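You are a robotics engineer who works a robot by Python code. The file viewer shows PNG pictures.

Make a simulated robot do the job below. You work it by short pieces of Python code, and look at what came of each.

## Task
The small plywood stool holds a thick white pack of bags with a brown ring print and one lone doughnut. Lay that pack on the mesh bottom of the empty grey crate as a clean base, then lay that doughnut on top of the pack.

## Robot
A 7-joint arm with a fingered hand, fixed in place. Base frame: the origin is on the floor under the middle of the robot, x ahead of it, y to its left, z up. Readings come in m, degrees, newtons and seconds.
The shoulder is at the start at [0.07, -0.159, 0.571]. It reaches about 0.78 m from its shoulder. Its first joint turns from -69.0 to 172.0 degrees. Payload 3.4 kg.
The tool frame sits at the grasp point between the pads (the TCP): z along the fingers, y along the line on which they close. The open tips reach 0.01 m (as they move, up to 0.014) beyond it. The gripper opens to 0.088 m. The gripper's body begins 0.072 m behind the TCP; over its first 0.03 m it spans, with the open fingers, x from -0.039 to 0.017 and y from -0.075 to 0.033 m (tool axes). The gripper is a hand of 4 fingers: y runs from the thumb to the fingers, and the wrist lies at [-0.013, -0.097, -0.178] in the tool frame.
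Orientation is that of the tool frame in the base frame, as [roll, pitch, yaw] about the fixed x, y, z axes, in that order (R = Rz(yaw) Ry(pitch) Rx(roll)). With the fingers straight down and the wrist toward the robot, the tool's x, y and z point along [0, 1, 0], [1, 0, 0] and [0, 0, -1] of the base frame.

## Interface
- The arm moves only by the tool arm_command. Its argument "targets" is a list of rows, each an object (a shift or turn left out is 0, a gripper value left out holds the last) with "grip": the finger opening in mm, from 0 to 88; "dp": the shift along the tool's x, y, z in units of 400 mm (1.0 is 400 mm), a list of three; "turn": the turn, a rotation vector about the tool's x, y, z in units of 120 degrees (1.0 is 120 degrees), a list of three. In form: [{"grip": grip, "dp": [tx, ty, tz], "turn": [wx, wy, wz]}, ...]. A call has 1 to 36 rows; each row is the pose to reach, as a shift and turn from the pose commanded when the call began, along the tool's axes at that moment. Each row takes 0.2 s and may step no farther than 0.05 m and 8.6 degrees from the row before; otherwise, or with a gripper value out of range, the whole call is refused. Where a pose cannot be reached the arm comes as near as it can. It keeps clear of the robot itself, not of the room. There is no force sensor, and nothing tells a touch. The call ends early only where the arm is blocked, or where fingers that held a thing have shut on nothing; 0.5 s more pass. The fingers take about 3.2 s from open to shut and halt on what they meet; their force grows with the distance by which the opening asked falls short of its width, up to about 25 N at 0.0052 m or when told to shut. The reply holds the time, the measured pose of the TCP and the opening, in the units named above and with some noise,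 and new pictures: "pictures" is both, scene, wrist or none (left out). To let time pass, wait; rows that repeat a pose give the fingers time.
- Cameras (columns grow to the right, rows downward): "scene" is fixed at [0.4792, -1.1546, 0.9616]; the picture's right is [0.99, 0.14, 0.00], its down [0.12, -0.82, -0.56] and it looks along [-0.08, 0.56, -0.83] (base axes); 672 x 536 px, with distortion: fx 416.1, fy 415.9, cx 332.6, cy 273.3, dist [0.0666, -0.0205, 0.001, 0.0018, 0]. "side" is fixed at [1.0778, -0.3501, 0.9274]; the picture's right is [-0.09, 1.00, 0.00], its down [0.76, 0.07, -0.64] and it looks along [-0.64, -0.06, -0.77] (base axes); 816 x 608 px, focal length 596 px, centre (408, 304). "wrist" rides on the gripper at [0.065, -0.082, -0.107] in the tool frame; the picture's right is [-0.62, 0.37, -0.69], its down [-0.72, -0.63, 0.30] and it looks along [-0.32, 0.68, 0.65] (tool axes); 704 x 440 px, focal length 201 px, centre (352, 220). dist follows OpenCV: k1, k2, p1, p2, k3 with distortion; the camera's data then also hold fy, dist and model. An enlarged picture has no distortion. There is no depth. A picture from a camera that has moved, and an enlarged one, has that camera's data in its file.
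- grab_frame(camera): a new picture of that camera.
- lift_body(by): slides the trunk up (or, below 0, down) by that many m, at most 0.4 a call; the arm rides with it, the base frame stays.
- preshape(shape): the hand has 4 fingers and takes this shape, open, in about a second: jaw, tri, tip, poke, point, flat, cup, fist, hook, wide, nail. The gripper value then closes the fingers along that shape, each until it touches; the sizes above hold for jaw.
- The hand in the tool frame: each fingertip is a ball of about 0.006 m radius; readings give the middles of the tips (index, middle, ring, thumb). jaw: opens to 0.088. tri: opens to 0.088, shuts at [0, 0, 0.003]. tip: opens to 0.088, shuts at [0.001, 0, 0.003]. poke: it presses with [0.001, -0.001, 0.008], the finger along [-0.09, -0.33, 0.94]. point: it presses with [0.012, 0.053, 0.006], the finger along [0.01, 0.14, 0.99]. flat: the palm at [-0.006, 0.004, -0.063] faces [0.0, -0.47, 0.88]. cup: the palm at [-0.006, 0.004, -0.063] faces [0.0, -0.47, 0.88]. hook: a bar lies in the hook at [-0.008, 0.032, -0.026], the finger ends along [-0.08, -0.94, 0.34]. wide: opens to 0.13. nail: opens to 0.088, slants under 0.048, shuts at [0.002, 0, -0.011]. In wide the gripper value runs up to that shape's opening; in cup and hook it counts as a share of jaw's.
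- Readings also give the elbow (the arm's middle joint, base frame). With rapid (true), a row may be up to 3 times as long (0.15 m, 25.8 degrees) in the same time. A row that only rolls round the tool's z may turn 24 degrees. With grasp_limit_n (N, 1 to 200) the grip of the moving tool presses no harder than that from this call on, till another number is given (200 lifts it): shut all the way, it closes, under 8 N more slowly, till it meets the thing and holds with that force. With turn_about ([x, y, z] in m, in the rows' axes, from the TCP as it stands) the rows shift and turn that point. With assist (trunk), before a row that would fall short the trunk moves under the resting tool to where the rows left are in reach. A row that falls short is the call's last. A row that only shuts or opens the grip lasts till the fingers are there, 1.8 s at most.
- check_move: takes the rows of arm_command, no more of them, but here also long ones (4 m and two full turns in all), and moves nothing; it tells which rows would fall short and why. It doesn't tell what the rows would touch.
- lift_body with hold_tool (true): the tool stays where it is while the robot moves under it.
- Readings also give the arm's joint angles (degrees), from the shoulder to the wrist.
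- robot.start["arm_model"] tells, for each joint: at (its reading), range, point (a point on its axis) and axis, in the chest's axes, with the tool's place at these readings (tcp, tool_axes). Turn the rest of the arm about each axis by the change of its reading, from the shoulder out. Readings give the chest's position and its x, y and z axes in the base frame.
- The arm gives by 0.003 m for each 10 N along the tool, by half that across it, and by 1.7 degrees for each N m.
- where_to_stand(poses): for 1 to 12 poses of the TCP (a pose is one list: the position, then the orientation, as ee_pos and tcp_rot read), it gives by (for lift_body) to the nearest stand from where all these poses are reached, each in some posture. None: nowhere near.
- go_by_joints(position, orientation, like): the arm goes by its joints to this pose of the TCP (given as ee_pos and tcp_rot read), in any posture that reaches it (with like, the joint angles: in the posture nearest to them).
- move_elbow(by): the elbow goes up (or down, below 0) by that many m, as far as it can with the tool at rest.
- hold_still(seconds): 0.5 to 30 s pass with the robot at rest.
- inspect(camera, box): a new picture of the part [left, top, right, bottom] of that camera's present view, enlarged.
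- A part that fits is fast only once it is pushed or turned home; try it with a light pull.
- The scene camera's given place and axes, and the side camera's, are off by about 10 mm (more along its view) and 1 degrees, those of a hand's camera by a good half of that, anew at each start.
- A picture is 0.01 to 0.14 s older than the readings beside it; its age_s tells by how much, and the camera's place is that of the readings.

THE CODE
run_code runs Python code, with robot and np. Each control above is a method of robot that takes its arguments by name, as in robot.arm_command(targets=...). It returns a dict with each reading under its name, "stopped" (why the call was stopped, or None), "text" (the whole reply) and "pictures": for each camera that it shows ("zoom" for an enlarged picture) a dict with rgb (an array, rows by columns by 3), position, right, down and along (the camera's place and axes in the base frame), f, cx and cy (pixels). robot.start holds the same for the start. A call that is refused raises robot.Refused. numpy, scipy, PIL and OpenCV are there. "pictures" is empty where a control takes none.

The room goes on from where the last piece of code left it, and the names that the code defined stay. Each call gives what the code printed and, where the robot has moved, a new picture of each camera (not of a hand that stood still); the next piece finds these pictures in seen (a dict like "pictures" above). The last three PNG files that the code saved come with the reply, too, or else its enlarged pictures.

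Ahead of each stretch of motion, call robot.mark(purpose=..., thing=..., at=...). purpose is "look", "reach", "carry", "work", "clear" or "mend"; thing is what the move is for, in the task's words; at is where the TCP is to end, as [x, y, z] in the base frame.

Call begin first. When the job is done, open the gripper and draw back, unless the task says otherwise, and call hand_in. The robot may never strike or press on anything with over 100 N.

Request:
begin()

```text
The code runs in /workdir/runs/start0.
clock: 0.0
ee_pos: [0.2474, -0.3477, 0.309]
tcp_rot: [180.0, -0.1, 90.0]
grip_width: 0.0876
shape: jaw
fingertips: [[0.005, 0.0489, 0.0022], [-0.0083, 0.0494, 0.003], [-0.023, 0.0497, 0.0], [-0.0001, -0.0501, 0.0006]]
joint angles: [123.2, 11.0, -59.5, 143.8, -63.1, 76.1, 20.9]
elbow: [0.3059, -0.2337, 0.7073]
trunk travel left (down, up): [-0.193, 0.647]
chest position: [-0.0005, -0.0009, 0.5704]
chest axes: [[1.0, -0.0002, -0.0002], [0.0002, 1.0, 0.0013], [0.0002, -0.0013, 1.0]]
at 0 s; pictures: scene, wrist, side
```

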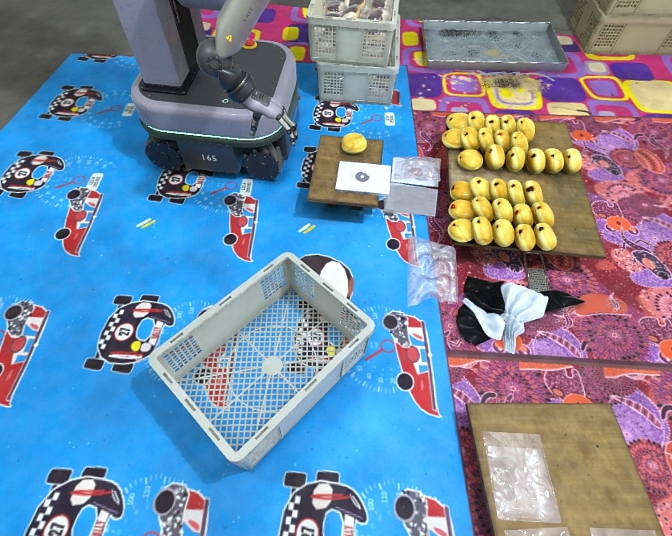

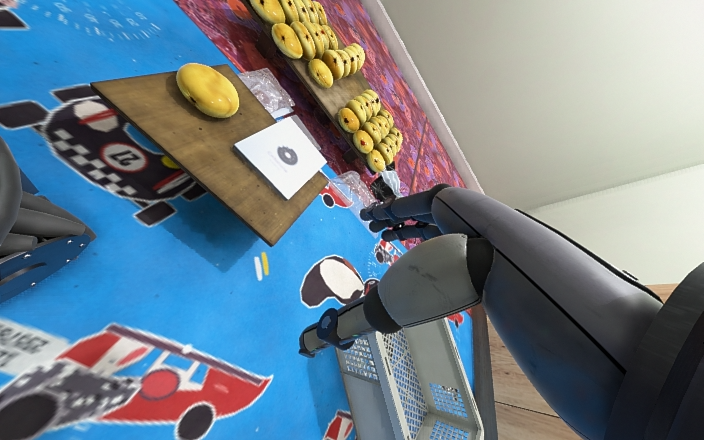

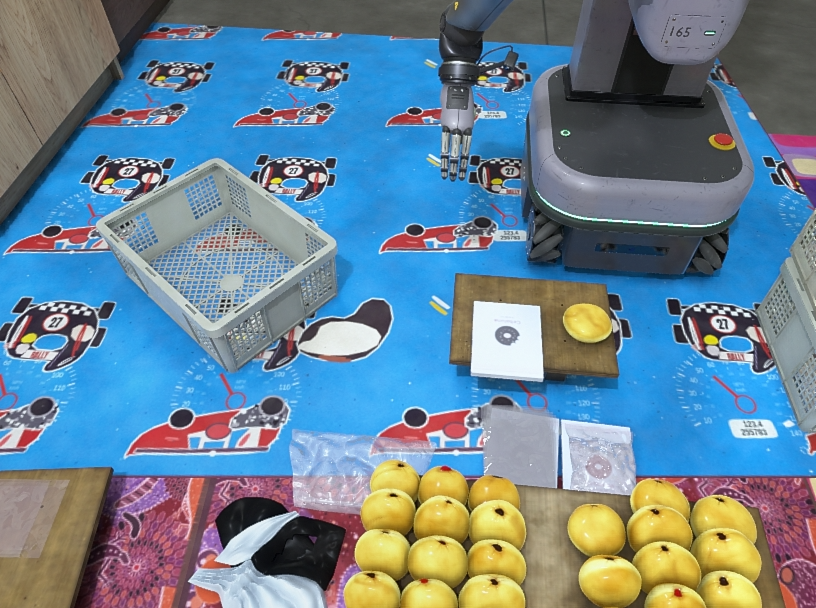

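```python
print(robot.start.keys())
print(robot.start['text'])
print(robot.start['arm_model'])
for c,p in robot.start['pictures'].items():
    print(c,{k:(v if k!='rgb' else v.shape) for k,v in p.items()})
z1=robot.inspect(camera='side',box=[430,255,640,410])
z2=robot.inspect(camera='scene',box=[295,115,435,225])
z3=robot.inspect(camera='wrist',box=[150,40,370,230])
for z in (z1,z2,z3):
    print({k:(v if k!='rgb' else v.shape) for k,v in z['pictures']['zoom'].items()})
```

```text
dict_keys(['stopped', 'text', 'clock', 'ee_pos', 'tcp_rot', 'grip_width', 'shape', 'fingertips', 'joint angles', 'elbow', 'trunk travel left (down, up)', 'chest position', 'chest axes', 'pictures', 'arm_model'])
clock: 0.0
ee_pos: [0.2474, -0.3477, 0.309]
tcp_rot: [180.0, -0.1, 90.0]
grip_width: 0.0876
shape: jaw
fingertips: [[0.005, 0.0489, 0.0022], [-0.0083, 0.0494, 0.003], [-0.023, 0.0497, 0.0], [-0.0001, -0.0501, 0.0006]]
joint angles: [123.2, 11.0, -59.5, 143.8, -63.1, 76.1, 20.9]
elbow: [0.3059, -0.2337, 0.7073]
trunk travel left (down, up): [-0.193, 0.647]
chest position: [-0.0005, -0.0009, 0.5704]
chest axes: [[1.0, -0.0002, -0.0002], [0.0002, 1.0, 0.0013], [0.0002, -0.0013, 1.0]]
{'at': [123.15, 10.95, -59.47, 143.81, -63.06, 76.14, 20.89], 'range': [[-66.0, 170.0], [-23.0, 147.0], [-147.0, 147.0], [2.0, 144.0], [-164.0, 164.0], [-115.0, 115.0], [-172.0, 172.0]], 'point': [[0.0699, -0.0914, 0.0004], [0.0699, -0.158, 0.0005], [0.1388, -0.1739, 0.0456], [0.3038, -0.2351, 0.1361], [0.2666, -0.2903, 0.0644], [0.1513, -0.3593, -0.082], [0.1844, -0.3594, -0.126]], 'axis': [[0.0, -1.0, 0.0013], [0.5471, -0.0011, -0.8371], [0.8219, -0.1892, 0.5373], [0.552, 0.4979, -0.6689], [-0.5801, -0.347, -0.7369], [0.2839, -0.9341, 0.2163], [0.6023, -0.0018, -0.7983]], 'slides': [False, False, False, False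, False, False, False], 'tcp': [0.2483, -0.347, -0.2598], 'tool_axes': [[0.0008, 1.0, -0.0017], [1.0, -0.0008, 0.0006], [0.0006, -0.0017, -1.0]]}
scene {'position': array([ 0.4792, -1.1546,  0.9616]), 'right': array([0.9899, 0.142 , 0.    ]), 'down': array([ 0.1173, -0.8176, -0.5638]), 'along': array([-0.0801,  0.558 , -0.8259]), 'f': 416.1, 'cx': 332.6, 'cy': 273.3, 'fy': 415.9, 'dist': array([ 0.0666, -0.0205,  0.001 ,  0.0018,  0.    ]), 'model': 'radial', 'age_s': 0.104, 'rgb': (536, 672, 3)}
wrist {'position': array([ 0.1665, -0.284 ,  0.4169]), 'right': array([ 0.3677, -0.6198,  0.6933]), 'down': array([-0.6305, -0.7141, -0.3041]), 'along': array([ 0.6836, -0.3253, -0.6534]), 'f': 200.9, 'cx': 352.0, 'cy': 220.0, 'age_s': 0.101, 'rgb': (440, 704, 3)}
side {'position': array([ 1.0778, -0.3501,  0.9274]), 'right': array([-0.0931,  0.9957,  0.    ]), 'down': array([ 0.7626,  0.0713, -0.6429]), 'along': array([-0.6401, -0.0599, -0.7659]), 'f': 595.7, 'cx': 408.0, 'cy': 304.0, 'age_s': 0.094, 'rgb': (608, 816, 3)}
{'position': array([ 1.0778, -0.3501,  0.9274]), 'right': array([-0.0931,  0.9957,  0.    ]), 'down': array([ 0.7626,  0.0713, -0.6429]), 'along': array([-0.6401, -0.0599, -0.7659]), 'f': 2314.6, 'cx': -85.5, 'cy': 193.3, 'age_s': 0.094, 'rgb': (608, 816, 3)}
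{'position': array([ 0.4792, -1.1546,  0.9616]), 'right': array([0.9899, 0.142 , 0.    ]), 'down': array([ 0.1173, -0.8176, -0.5638]), 'along': array([-0.0801,  0.558 , -0.8259]), 'f': 2006.9, 'cx': 181.1, 'cy': 763.5, 'age_s': 0.104, 'rgb': (538, 672, 3)}
{'position': array([ 0.1665, -0.284 ,  0.4169]), 'right': array([ 0.3677, -0.6198,  0.6933]), 'down': array([-0.6305, -0.7141, -0.3041]), 'along': array([ 0.6836, -0.3253, -0.6534]), 'f': 465.3, 'cx': 565.1, 'cy': 416.8, 'age_s': 0.101, 'rgb': (440, 704, 3)}
at 0 s; pictures: 002_zoom.png, 003_zoom.png, 004_zoom.png
```

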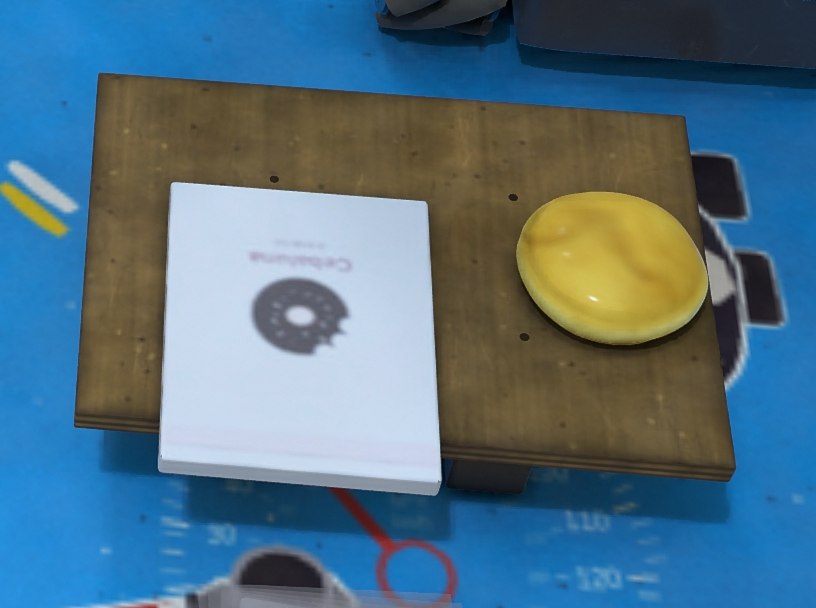

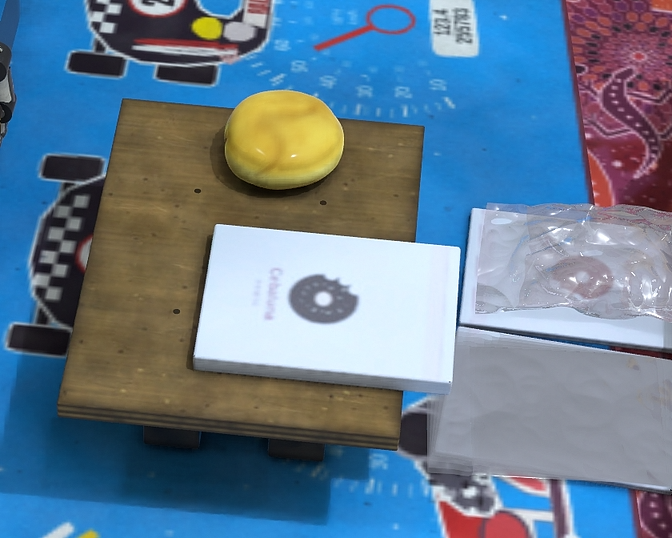

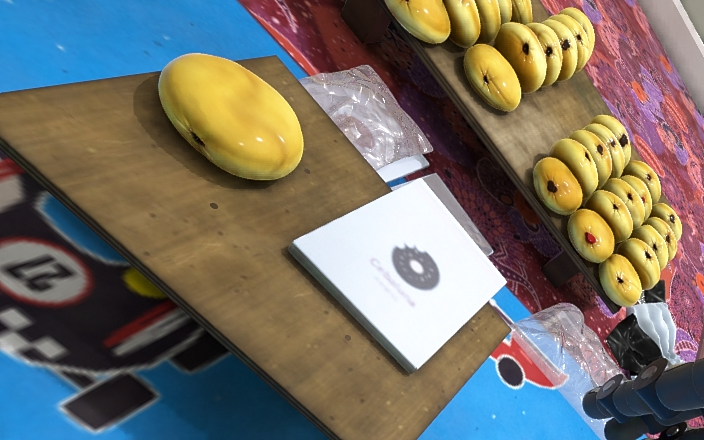

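```python
from scipy.spatial.transform import Rotation as Rot
import cv2
from PIL import Image
def ray(p,uv):
    u,v=uv
    if 'dist' in p and p.get('dist') is not None:
        K=np.array([[p['f'],0,p['cx']],[0,p['fy'],p['cy']],[0,0,1]])
        x,y=cv2.undistortPoints(np.array([[[u,v]]],float),K,np.array(p['dist']))[0,0]
    else:
        x=(u-p['cx'])/p['f']; y=(v-p['cy'])/p['f']
    d=x*np.array(p['right'])+y*np.array(p['down'])+np.array(p['along'])
    return np.array(p['position']),d/np.linalg.norm(d)
def tri(obs):
    A=np.zeros((3,3));b=np.zeros(3);rs=[]
    for p,uv in obs:
        o,d=ray(p,uv);M=np.eye(3)-np.outer(d,d);A+=M;b+=M@o;rs.append((o,M))
    X=np.linalg.solve(A,b)
    return X,[round(float(np.linalg.norm(M@(X-o))),4) for o,M in rs]
def onz(p,uv,z):
    o,d=ray(p,uv);return o+d*(z-o[2])/d[2]
def proj(p,X):
    q=np.array(X)-p['position'];x,y,z=q@p['right'],q@p['down'],q@p['along']
    x/=z;y/=z
    if 'dist' in p:
        k1,k2,p1,p2,k3=p['dist'];r2=x*x+y*y;c=1+k1*r2+k2*r2*r2
        x,y=x*c+2*p1*x*y+p2*(r2+2*x*x),y*c+p1*(r2+2*y*y)+2*p2*x*y
    return np.array([p['f']*x+p['cx'],p.get('fy',p['f'])*y+p['cy']])
np.set_printoptions(precision=4,suppress=True)
S,C,W=[z['pictures']['zoom'] for z in (z1,z2,z3)]
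pts={'A':[(171,183),(195,358),(417,368)],'B':[(427,202),(215,225),(293,241)],'C':[(440,483),(460,247),(422,178)],'D':[(159,459),(451,382),(507,283)],
's1':[(99,73),(57,404),None],'s2':[(685,116),(123,99),None],'s3':[(735,468),(424,126),(279,56)],'s4':[(75,414),(399,437),(513,325)],
'n1':[(274,179),(177,311),(353,343)],'n2':[(513,197),(198,191),(208,206)],'n3':[(524,337),(323,203),(323,177)]}
for k,v in pts.items():
    ob=[(p,uv) for p,uv in zip((S,C,W),v) if uv]
    print(k,tri(ob),tri(ob[:2]))
z4=robot.inspect(camera='side',box=[80,145,360,385])
z5=robot.inspect(camera='scene',box=[130,240,390,480])
```

```text
A (array([ 0.3776, -0.3003,  0.1227]), [0.0088, 0.0126, 0.0082]) (array([ 0.3676, -0.2928,  0.1073]), [0.0065, 0.0065])
B (array([ 0.3764, -0.1854,  0.1225]), [0.0106, 0.0151, 0.0095]) (array([ 0.3642, -0.1732,  0.1045]), [0.0078, 0.0078])
C (array([ 0.5267, -0.1853,  0.1223]), [0.0111, 0.014, 0.0078]) (array([ 0.5194, -0.1746,  0.1062]), [0.0091, 0.0091])
D (array([ 0.5268, -0.3002,  0.122 ]), [0.0098, 0.0118, 0.0067]) (array([ 0.5211, -0.2935,  0.1086]), [0.0081, 0.0081])
s1 (array([ 0.2897, -0.3292,  0.095 ]), [0.006, 0.006]) (array([ 0.2897, -0.3292,  0.095 ]), [0.006, 0.006])
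s2 (array([ 0.2841, -0.0416,  0.0902]), [0.0084, 0.0084]) (array([ 0.2841, -0.0416,  0.0902]), [0.0084, 0.0084])
s3 (array([ 0.4991, -0.0599,  0.1106]), [0.012, 0.0169, 0.0095]) (array([ 0.4888, -0.0438,  0.0913]), [0.01, 0.01])
s4 (array([ 0.5017, -0.3353,  0.1125]), [0.0089, 0.013, 0.0084]) (array([ 0.4941, -0.3302,  0.0971]), [0.0074, 0.0074])
n1 (array([ 0.3611, -0.255 ,  0.1129]), [0.0111, 0.0136, 0.0094]) (array([ 0.3499, -0.2432,  0.0957]), [0.0072, 0.0072])
n2 (array([ 0.3591, -0.1421,  0.1094]), [0.0097, 0.0145, 0.0088]) (array([ 0.3476, -0.1301,  0.0935]), [0.008, 0.008])
n3 (array([ 0.4424, -0.1487,  0.1156]), [0.0137, 0.0174, 0.0121]) (array([ 0.4294, -0.1306,  0.0934]), [0.0087, 0.0087])
at 0 s; pictures: 005_zoom.png, 006_zoom.png
```

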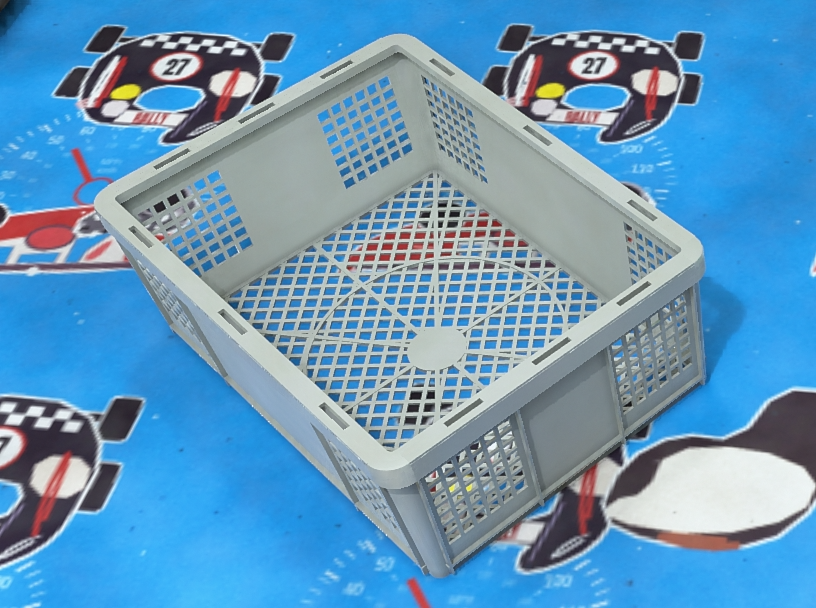

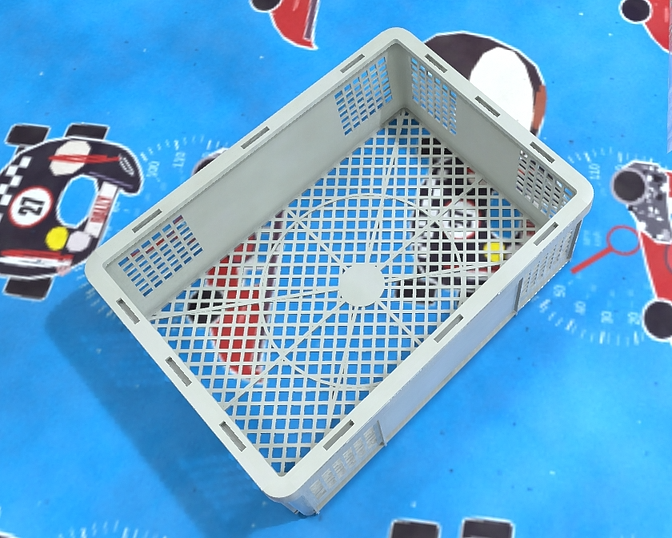

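```python
z6=robot.inspect(camera='side',box=[390,90,526,192])
z7=robot.inspect(camera='scene',box=[215,70,327,160])
z8=robot.inspect(camera='wrist',box=[230,180,530,370])
r0=robot.start
def RT(r): return Rot.from_euler('xyz',r['tcp_rot'],degrees=True).as_matrix(),np.array(r['ee_pos'])
R0,p0=RT(r0)
tips=[p0+R0@np.array(t) for t in r0['fingertips']]
for z in (z6,z7,z8):
    print([proj(z['pictures']['zoom'],t) for t in tips])
```

```text
[array([401.7718, 560.2192]), array([353.1111, 560.8935]), array([300.0643, 549.7757]), array([398.3622, 340.1801])]
[array([541.7209, 427.2323]), array([537.11  , 450.5187]), array([530.7432, 468.6237]), array([296.9277, 409.443 ])]
[array([307.3411,  75.9168]), array([326.5358, 100.1126]), array([353.8319, 123.2729]), array([186.6472, 336.7397])]
at 0 s; pictures: 007_zoom.png, 008_zoom.png, 009_zoom.png
```

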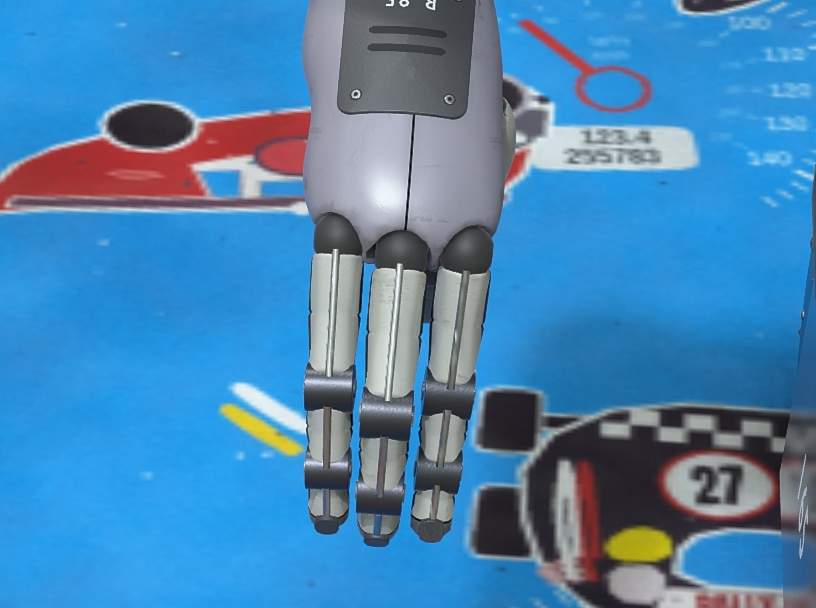

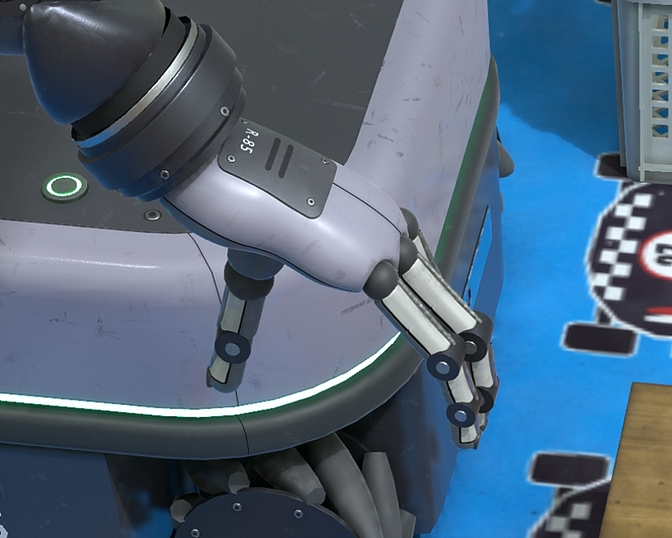

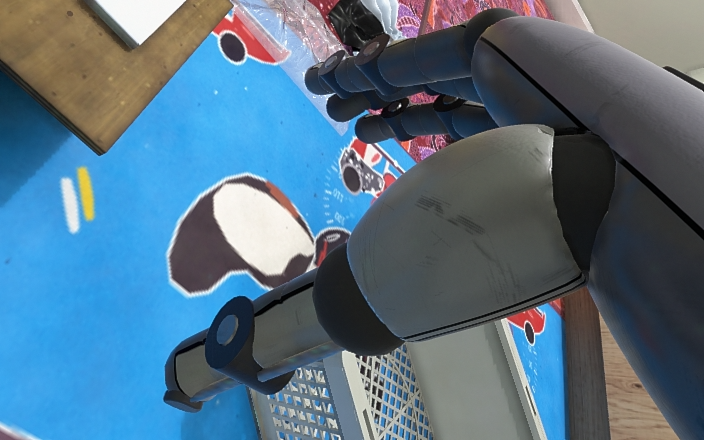

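```python
P0=robot.start['pictures']
def projN(p,X):
    q=X-p['position'];x,y,z=q@p['right'],q@p['down'],q@p['along']
    x=x/z;y=y/z
    if 'dist' in p:
        k1,k2,p1,p2,k3=p['dist'];r2=x*x+y*y;c=1+k1*r2+k2*r2*r2
        x,y=x*c+2*p1*x*y+p2*(r2+2*x*x),y*c+p1*(r2+2*y*y)+2*p2*x*y
    uv=np.stack([p['f']*x+p['cx'],p.get('fy',p['f'])*y+p['cy']],-1)
    uv[z<=0]=-1e4
    return uv
X0,X1,Y0,Y1,RES=-0.5,1.0,-1.3,0.4,0.002
def rect(p,z=0.0):
    xs=np.arange(X0,X1,RES);ys=np.arange(Y1,Y0,-RES)
    G=np.stack(list(np.meshgrid(xs,ys))+[np.full((len(ys),len(xs)),z)],-1)
    uv=projN(p,G).astype(np.float32)
    return cv2.remap(p['rgb'],uv[...,0],uv[...,1],cv2.INTER_CUBIC)
RR={c:rect(P0[c]) for c in P0}
for c in RR: Image.fromarray(RR[c]).save(f'rect_{c}.png')
```

```text
at 0 s; pictures: rect_scene.png, rect_wrist.png, rect_side.png
```

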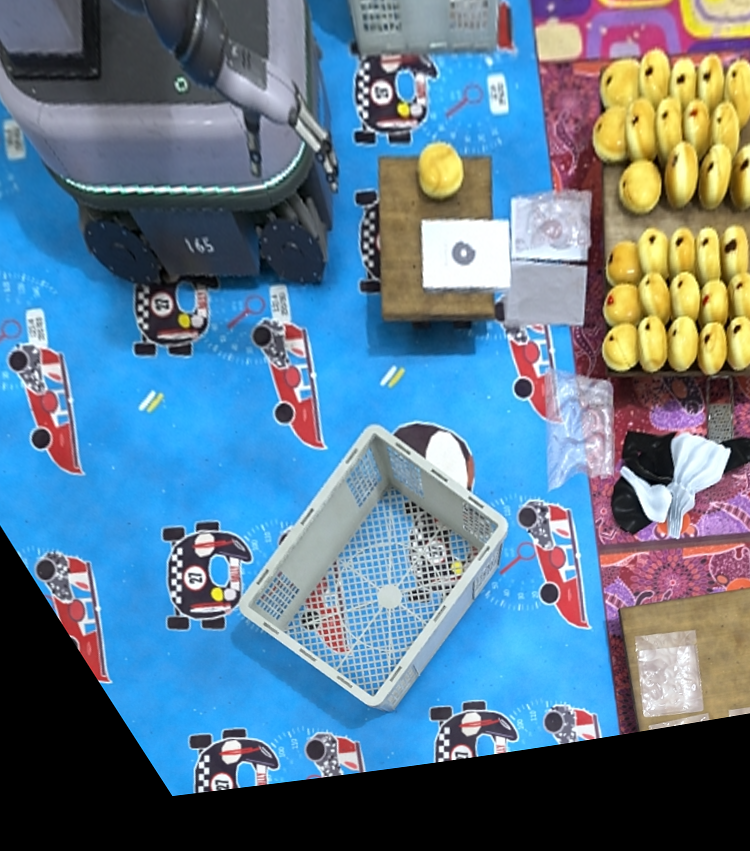

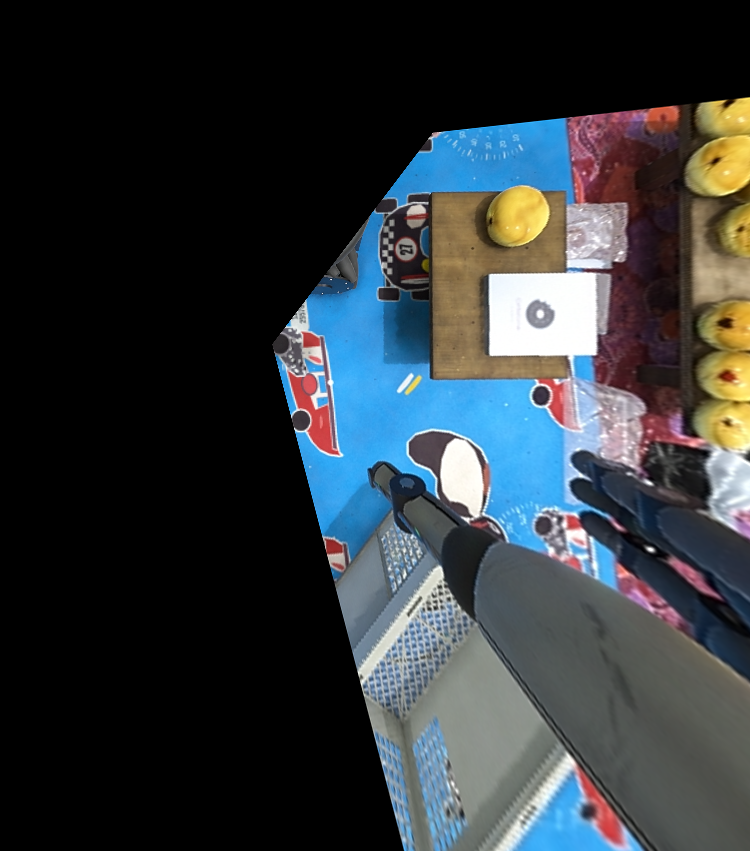

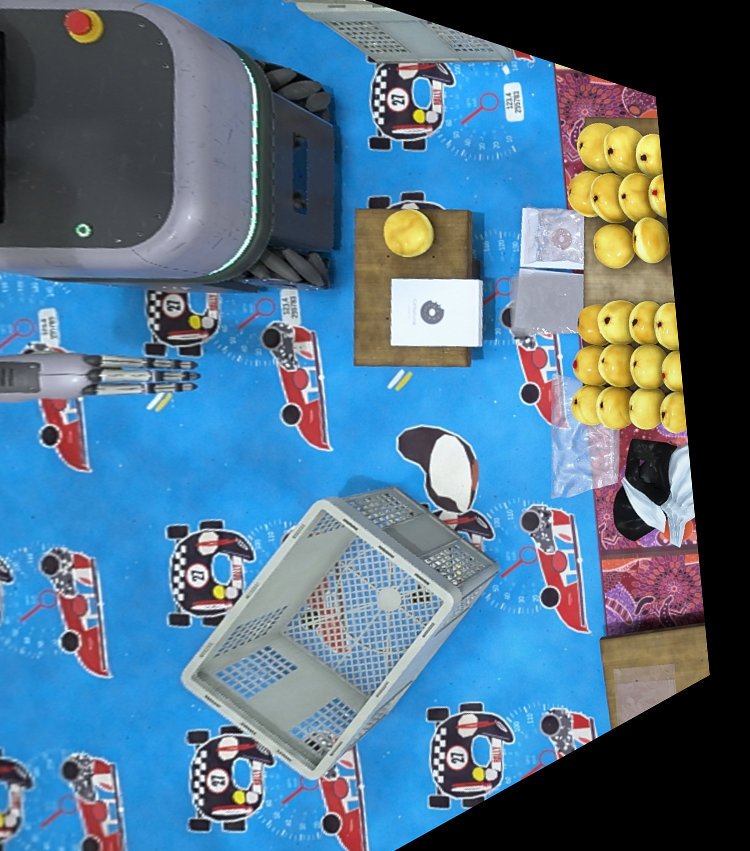

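```python
from scipy.optimize import least_squares
def match(a,b,pt,h=16,s=32):
    x,y=pt
    T=RR[a][y-h:y+h+1,x-h:x+h+1].astype(np.float32);I=RR[b][y-h-s:y+h+s+1,x-h-s:x+h+s+1].astype(np.float32)
    m=cv2.matchTemplate(cv2.GaussianBlur(I,(0,0),1),cv2.GaussianBlur(T,(0,0),1),cv2.TM_CCOEFF_NORMED)
    _,mx,_,l=cv2.minMaxLoc(m);i,j=l
    if not(0<i<2*s and 0<j<2*s): return None,0
    dx=0.5*(m[j,i-1]-m[j,i+1])/(m[j,i-1]-2*m[j,i]+m[j,i+1]);dy=0.5*(m[j-1,i]-m[j+1,i])/(m[j-1,i]-2*m[j,i]+m[j+1,i])
    return (x+i-s+dx,y+j-s+dy),mx
def r2w(pt): return np.array([X0+pt[0]*RES,Y1-pt[1]*RES,0])
floor=[]
for pt,cs in [((400,380),'sw'),((291,413),'sw'),((320,438),'sw'),((272,340),'s'),((262,308),'s'),((488,102),'s'),((514,100),'s'),((380,142),'s'),((420,116),'s'),((180,532),'s'),((180,617),'s'),((197,576),'s'),((527,555),'s'),((550,596),'s'),((575,620),'s'),((70,640),'s'),((60,562),'s'),((75,455),'s'),((200,738),'s'),((440,714),'s'),((158,347),'s'),((531,394),'sw'),((412,445),'w'),((455,445),'w'),((535,516),'s'),((555,725),'s'),((490,150),'w')]:
    ob=[('side',P0['side'],proj(P0['side'],r2w(pt)))]
    for c in cs:
        c={'s':'scene','w':'wrist'}[c]
        q,sc=match('side',c,pt,s=22)
        print(pt,c,None if q is None else np.round(np.array(q)-pt,1),round(sc,2))
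        if sc>0.75: ob.append((c,P0[c],proj(P0[c],r2w(q))))
    if len(ob)>1: floor.append(ob)
Z=lambda z:z['pictures']['zoom']
free={k:[(c,p,uv) for c,p,uv in zip(('side','scene','wrist'),(S,C,W),v) if uv] for k,v in pts.items()}
free['n1']=free['n1'][:2];free['n3']=free['n3'][:2]
free['s1'].append(('wrist',Z(z8),(104,152)))
free['s2'].append(('wrist',P0['wrist'],(90.5,83)))
free['hub']=[('side',Z(z4),(437,348)),('scene',Z(z5),(361,284))]
for k,a,b in [('slot1',(634,293),(353,63)),('slot2',(463,410),(436,65)),('slot3',(551,349),(487,106)),('x',None,None)][:0]: pass
# rim slots
for k,a,b in [('r1',(634,293),(436,65)),('r2',(551,349),(487,106)),('r3',(463,410),(542,152)),('r4',(642,208),(353,63)),('r5',(537,134),(255,137)),('r6',(442,67),(146,220)),('r7',(338,69),(128,311)),('r8',(256,112),(177,371)),('r9',(171,158),(232,435)),('r10',(140,236),(339,434)),('r11',(232,321),(449,328))]:
    free[k]=[('side',Z(z4),a),('scene',Z(z5),b)]
free['scr1']=[('side',Z(z6),(356,94)),('scene',Z(z7),(311,202))]
free['scr2']=[('side',Z(z6),(449,99)),('scene',Z(z7),(326,161))]
free['btn']=[('side',P0['side'],(565.5,132.5)),('scene',Z(z7),(64,185))]
known=[('side',Z(z6),(431,522),tips[0]),('side',Z(z6),(378,526),tips[1]),('side',Z(z6),(327,515),tips[2]),('scene',Z(z7),(465,436),tips[2]),('scene',Z(z7),(223,378),tips[3]),
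('wrist',Z(z8),(320,80),tips[0]),('wrist',Z(z8),(341,106),tips[1]),('wrist',Z(z8),(370,129),tips[2])]
CN=['side','scene','wrist']
def corr(p,v):
    Rc=np.stack([p['right'],p['down'],p['along']],1)
    R2=Rc@Rot.from_rotvec(v[3:]).as_matrix()
    q=dict(p);q['position']=p['position']+Rc@v[:3];q['right'],q['down'],q['along']=R2.T
    return q
def BA(free,floor,known,verbose=True):
    keys=list(free)
    x0=np.concatenate([np.zeros(19)]+[tri([(p,uv) for c,p,uv in free[k]])[0] for k in keys]+[onz(o[0][1],o[0][2],0)[:2] for o in floor])
    def res(x):
        V={c:x[6*i:6*i+6] for i,c in enumerate(CN)};r=[]
        for c in CN:
            s=0.6 if c=='wrist' else 1
            r+=list(V[c]/(s*np.array([.007,.007,.012,.012,.012,.012])))
        r.append((x[18]-0.002)/0.002)
        def e(c,p,uv,X,sig): return list((proj(corr(p,V[c]),X)-uv)/p['f']*P0[c]['f']/sig)
        i=19
        for k in keys:
            for c,p,uv in free[k]: r+=e(c,p,uv,x[i:i+3],0.5)
            i+=3
        for ob in floor:
            for c,p,uv in ob: r+=e(c,p,uv,np.r_[x[i:i+2],x[18]],0.5)
            i+=2
        for c,p,uv,X in known: r+=e(c,p,uv,X,1.0)
        return np.array(r)
    s=least_squares(res,x0,loss='soft_l1',f_scale=2,x_scale=0.01)
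    x=s.x;cov=np.linalg.inv(s.jac.T@s.jac);sd=np.sqrt(np.diag(cov))
    V={c:x[6*i:6*i+6] for i,c in enumerate(CN)}
    out={k:x[19+3*i:22+3*i] for i,k in enumerate(keys)}
    if verbose:
        print(V,x[18],np.sqrt(np.mean(s.fun**2)),np.abs(s.fun).max())
        for i,k in enumerate(keys): print(k,out[k],sd[19+3*i:22+3*i],tri([(corr(p,V[c]),uv) for c,p,uv in free[k]])[1])
        print(s.fun[-2*len(known):])
    return V,out
V,PT=BA(free,floor,known)
```

```text
(400, 380) scene [-7.7 -3. ] 0.86
(400, 380) wrist [9.4 4.3] 0.87
(291, 413) scene [-6.9 -1.4] 0.99
(291, 413) wrist [10.8  5.8] 0.54
(320, 438) scene [-5.8 -1.5] 0.99
(320, 438) wrist [10.   5.9] 1.0
(272, 340) scene [-9.4 -2.1] 0.98
(262, 308) scene [-10.5  -2.1] 0.93
(488, 102) scene [-16.4  -7.4] 0.87
(514, 100) scene [-15.8  -7.9] 0.97
(380, 142) scene [-15.   -6.2] 0.97
(420, 116) scene [-15.8  -7. ] 0.98
(180, 532) scene [-3.9  2. ] 0.98
(180, 617) scene [-1.4  3.2] 0.97
(197, 576) scene [-2.6  2.3] 0.97
(527, 555) scene [-1.7 -3.8] 0.98
(550, 596) scene [-0.6 -4. ] 0.99
(575, 620) scene [ 0.2 -4.3] 0.99
(70, 640) scene [-1.8  4.9] 0.22
(60, 562) scene [-4.4  4.6] 0.97
(75, 455) scene [-7.9  2.7] 0.97
(200, 738) scene [2.9 4.2] 0.98
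(440, 714) scene [ 3.3 -0.9] 0.99
(158, 347) scene [-10.4  -0.2] 0.78
(531, 394) scene [-6.8 -5.4] 0.99
(531, 394) wrist [11.1  2.1] 0.99
(412, 445) wrist [10.4  4.7] 0.98
(455, 445) wrist [11.   4.1] 1.0
(535, 516) scene [-3.  -4.4] 0.99
(555, 725) scene [ 3.4 -3.1] 0.98
(490, 150) wrist [ 6.7 -0.7] 0.96
{'side': array([ 0.003 ,  0.0024, -0.0029, -0.0092, -0.0079, -0.0105]), 'scene': array([-0.0006,  0.0027,  0.0093, -0.0055,  0.0246,  0.0033]), 'wrist': array([-0.0048, -0.0021,  0.006 , -0.0021,  0.0005, -0.0004])} 0.0021128631541538346 0.37993092758515873 2.0623123251728437
A [ 0.394  -0.3012  0.1117] [0.0014 0.001  0.0014] [0.0003, 0.0004, 0.0003]
B [ 0.3929 -0.1852  0.1119] [0.0015 0.0013 0.0014] [0.0004, 0.0006, 0.0004]
C [ 0.5442 -0.185   0.1124] [0.0021 0.0017 0.0015] [0.0003, 0.0003, 0.0004]
D [ 0.5443 -0.3011  0.1119] [0.002  0.0014 0.0015] [0.0005, 0.0007, 0.0008]
s1 [ 0.3176 -0.3377  0.0991] [0.0011 0.0009 0.0015] [0.0002, 0.0003, 0.0002]
s2 [ 0.3164 -0.059   0.0995] [0.0017 0.0019 0.0015] [0.0007, 0.0006, 0.0003]
s3 [ 0.5162 -0.059   0.1011] [0.0022 0.0021 0.0015] [0.0005, 0.0003, 0.0005]
s4 [ 0.5191 -0.3366  0.1023] [0.0019 0.0014 0.0016] [0.0007, 0.002, 0.0023]
n1 [ 0.3776 -0.2532  0.1013] [0.0018 0.0014 0.0021] [0.0002, 0.0002]
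n2 [ 0.3744 -0.1416  0.0986] [0.0016 0.0015 0.0015] [0.0011, 0.0016, 0.0012]
n3 [ 0.4565 -0.1429  0.1008] [0.0022 0.0018 0.0022] [0.0002, 0.0002]
hub [ 0.3055 -0.7967  0.0042] [0.0024 0.0026 0.0023] [0.0001, 0.0001]
r1 [ 0.3579 -0.6039  0.1445] [0.0019 0.0017 0.0018] [0.0009, 0.0009]
r2 [ 0.4178 -0.6487  0.1468] [0.002  0.0019 0.0017] [0.0001, 0.0001]
r3 [ 0.4777 -0.6937  0.147 ] [0.0022 0.0022 0.0017] [0.0003, 0.0003]
r4 [ 0.2733 -0.6155  0.1473] [0.0019 0.0018 0.0018] [0.0006, 0.0006]
r5 [ 0.1975 -0.7152  0.1464] [0.0022 0.0022 0.0018] [0.0, 0.0]
r6 [ 0.1215 -0.8148  0.1446] [0.0026 0.0028 0.0018] [0.0004, 0.0004]
r7 [ 0.1335 -0.8999  0.1437] [0.0029 0.0032 0.0018] [0.0006, 0.0006]
r8 [ 0.1933 -0.9459  0.1448] [0.0029 0.0033 0.0018] [0.0003, 0.0003]
r9 [ 0.2541 -0.9905  0.1455] [0.003  0.0035 0.0018] [0.0004, 0.0004]
r10 [ 0.34   -0.9783  0.1456] [0.003  0.0035 0.0017] [0.0001, 0.0001]
r11 [ 0.415  -0.8787  0.1454] [0.0027 0.003  0.0017] [0.0002, 0.0002]
scr1 [ 0.2471 -0.3705  0.4062] [0.0016 0.0011 0.0015] [0.0003, 0.0003]
scr2 [ 0.2474 -0.3461  0.4066] [0.0017 0.0011 0.0015] [0.0003, 0.0003]
btn [ 0.0644 -0.1482  0.2486] [0.0025 0.002  0.0018] [0.0004, 0.0004]
[-0.7583  0.0533 -0.0301 -0.5757 -0.3549 -0.6787  0.0974  0.4075  0.7349
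 -0.0735  0.2816  0.0219 -0.3967 -0.4678 -0.8533 -0.1089]
at 0 s; pictures: none, as the robot has not moved
```

```python
AM=robot.start['arm_model']
AT=np.array(AM['at']);PJ=np.array(AM['point']);AX=np.array(AM['axis']);AX=AX/np.linalg.norm(AX,axis=1)[:,None];RG=np.array(AM['range'])
def fk(q,cz=0.5704,full=False):
    R=np.eye(3);t=np.zeros(3);Ts=[]
    for i in range(7):
        Ri=Rot.from_rotvec(AX[i]*np.radians(q[i]-AT[i])).as_matrix()
        t=t+R@(PJ[i]-Ri@PJ[i]);R=R@Ri;Ts.append((R,t))
    Rc=np.array(r0['chest axes']).T;c=np.array([-0.0005,-0.0009,cz])
    p=c+Rc@(R@np.array(AM['tcp'])+t);Rt=Rc@R@np.array(AM['tool_axes']).T
    if full:
        return Rt,p,[c+Rc@(Ts[i][0]@PJ[i]+Ts[i][1]) for i in range(7)],[Rc@Ts[i][0]@AX[i] for i in range(7)]
    return Rt,p
Rt,p,J,Ax=fk(r0['joint angles'],full=True);print(p,J)
for q4 in (2,5,10,15,20,25,30,40,50):
    q=AT.copy();q[3]=q4;_,_,J2,_=fk(q,full=True);print(q4,np.linalg.norm(J2[5]-J2[1]))
print('wrist in tool',Rt.T@(J[5]-p),Rt.T@(J[6]-p),Rt.T@Ax[6])
z9=robot.inspect(camera='side',box=[385,0,565,135])
z10=robot.inspect(camera='scene',box=[160,0,340,144])
for z,c in((z9,'side'),(z10,'scene')):
    P=corr(Z(z),V[c]);print(P['f'],[(proj(P,X),round((X-P['position'])@P['along'],3)) for X in (J[4],J[5],J[6],P0['wrist']['position'])])
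```

```text
[ 0.2476 -0.3477  0.3102] [array([ 0.0694, -0.0923,  0.5707]), array([ 0.0694, -0.1589,  0.5707]), array([ 0.1382, -0.175 ,  0.6158]), array([ 0.3031, -0.2365,  0.7063]), array([ 0.2659, -0.2916,  0.6345]), array([ 0.1506, -0.3602,  0.488 ]), array([ 0.1837, -0.3603,  0.4439])]
2 0.5728865288254007
5 0.5739247774202625
10 0.5747812939947327
15 0.5745442038736343
20 0.57321395902031
25 0.5707930952631645
30 0.5672862275459886
40 0.5570432798740528
50 0.5425631931117748
wrist in tool [-0.0127 -0.0969 -0.1778] [-0.0127 -0.0638 -0.1338] [0.     0.6018 0.7986]
2682.7 [(array([ 619.5058, -209.3638]), np.float64(0.738)), (array([352.0172, 111.8164]), np.float64(0.929)), (array([338.3589, 281.2102]), np.float64(0.942)), (array([547.1104, 339.6022]), np.float64(0.969))]
1573.5 [(array([ 418.1595, -137.7974]), np.float64(0.754)), (array([207.7436, 218.1593]), np.float64(0.844)), (array([282.2838, 300.565 ]), np.float64(0.878)), (array([294.2454, 267.96  ]), np.float64(0.944))]
at 0 s; pictures: 010_zoom.png, 011_zoom.png
```

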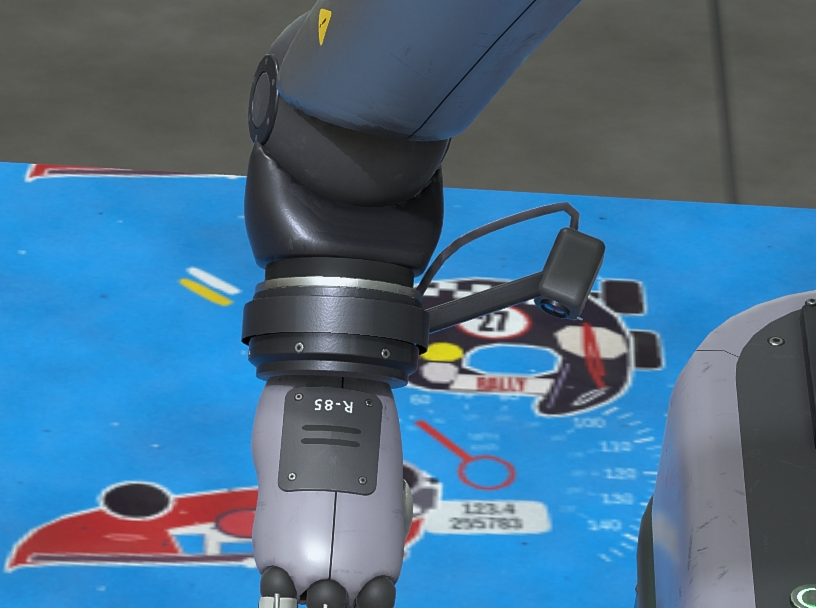

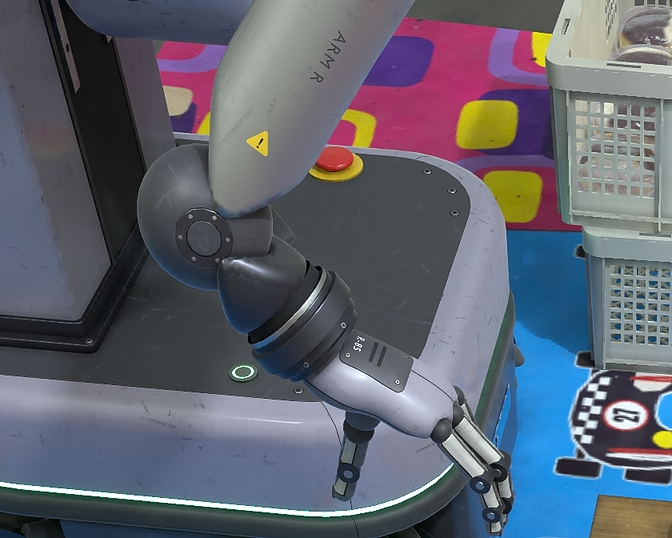

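```python
S4=corr(Z(z4),V['side']);C5=corr(Z(z5),V['scene'])
ev=(PT['r6']-PT['r4'])+(PT['r8']-PT['r2'])+(PT['r7']-PT['r1'])+(PT['r9']-PT['r3']);ev[2]=0;ev/=np.linalg.norm(ev)
eu=np.array([-ev[1],ev[0],0]);cc=(PT['r2']+PT['r8'])/2;cc[2]=0
print(eu,ev,cc)
def cr(X): X=np.array(X)-cc;return np.stack([X@eu,X@ev,X[...,2]],-1)
for k in PT:
    if k[0]=='r' or k=='hub': print(k,cr(PT[k]))
# overlay
def box(hu,hv,z): return [cc+eu*a*hu+ev*b*hv+[0,0,z] for a,b in ((1,1),(1,-1),(-1,-1),(-1,1))]
def draw(P,polys,name,sc=1.5):
    im=cv2.resize(P['rgb'],None,fx=sc,fy=sc,interpolation=cv2.INTER_CUBIC)
    for pl,col in polys:
        cv2.polylines(im,[np.round((np.array([proj(P,X) for X in pl])+0.5)*sc-0.5).astype(np.int32)],True,col,1,cv2.LINE_AA)
    Image.fromarray(im).save(name)
polys=[(box(0.135,0.195,0.146),(255,0,0)),(box(0.119,0.179,0.146),(255,0,255)),(box(0.119,0.179,0.005),(0,160,0))]
draw(S4,polys,'o1.png');draw(C5,polys,'o2.png')
Sc,Cc,Wc=corr(S,V['side']),corr(C,V['scene']),corr(W,V['wrist'])
print(tri([(Sc,(612,267)),(Cc,(284,139)),(Wc,(231,117))]))
print('bottom edges',tri([(Cc,(195,369)),(Wc,(412,374))]),tri([(Sc,(160,471)),(Cc,(449,393))]))
```

```text
[ 0.7974 -0.6035  0.    ] [-0.6035 -0.7974  0.    ] [ 0.3056 -0.7973  0.    ]
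hub [-0.0005 -0.0004  0.0042]
r1 [-0.075  -0.1858  0.1445]
r2 [-0.0002 -0.1862  0.1468]
r3 [ 0.0748 -0.1865  0.147 ]
r4 [-0.1354 -0.1255  0.1473]
r5 [-0.1357 -0.0002  0.1464]
r6 [-0.1362  0.1251  0.1446]
r7 [-0.0753  0.1857  0.1437]
r8 [0.0002 0.1862 0.1448]
r9 [0.0756 0.1852 0.1455]
r10 [0.1367 0.1236 0.1456]
r11 [ 0.1364 -0.0011  0.1454]
(array([ 0.4255, -0.1044,  0.1157]), [0.0013, 0.0016, 0.0014])
bottom edges (array([ 0.3941, -0.302 ,  0.1024]), [0.0006, 0.0006]) (array([ 0.5443, -0.2997,  0.1026]), [0.0001, 0.0001])
at 0 s; pictures: o1.png, o2.png
```

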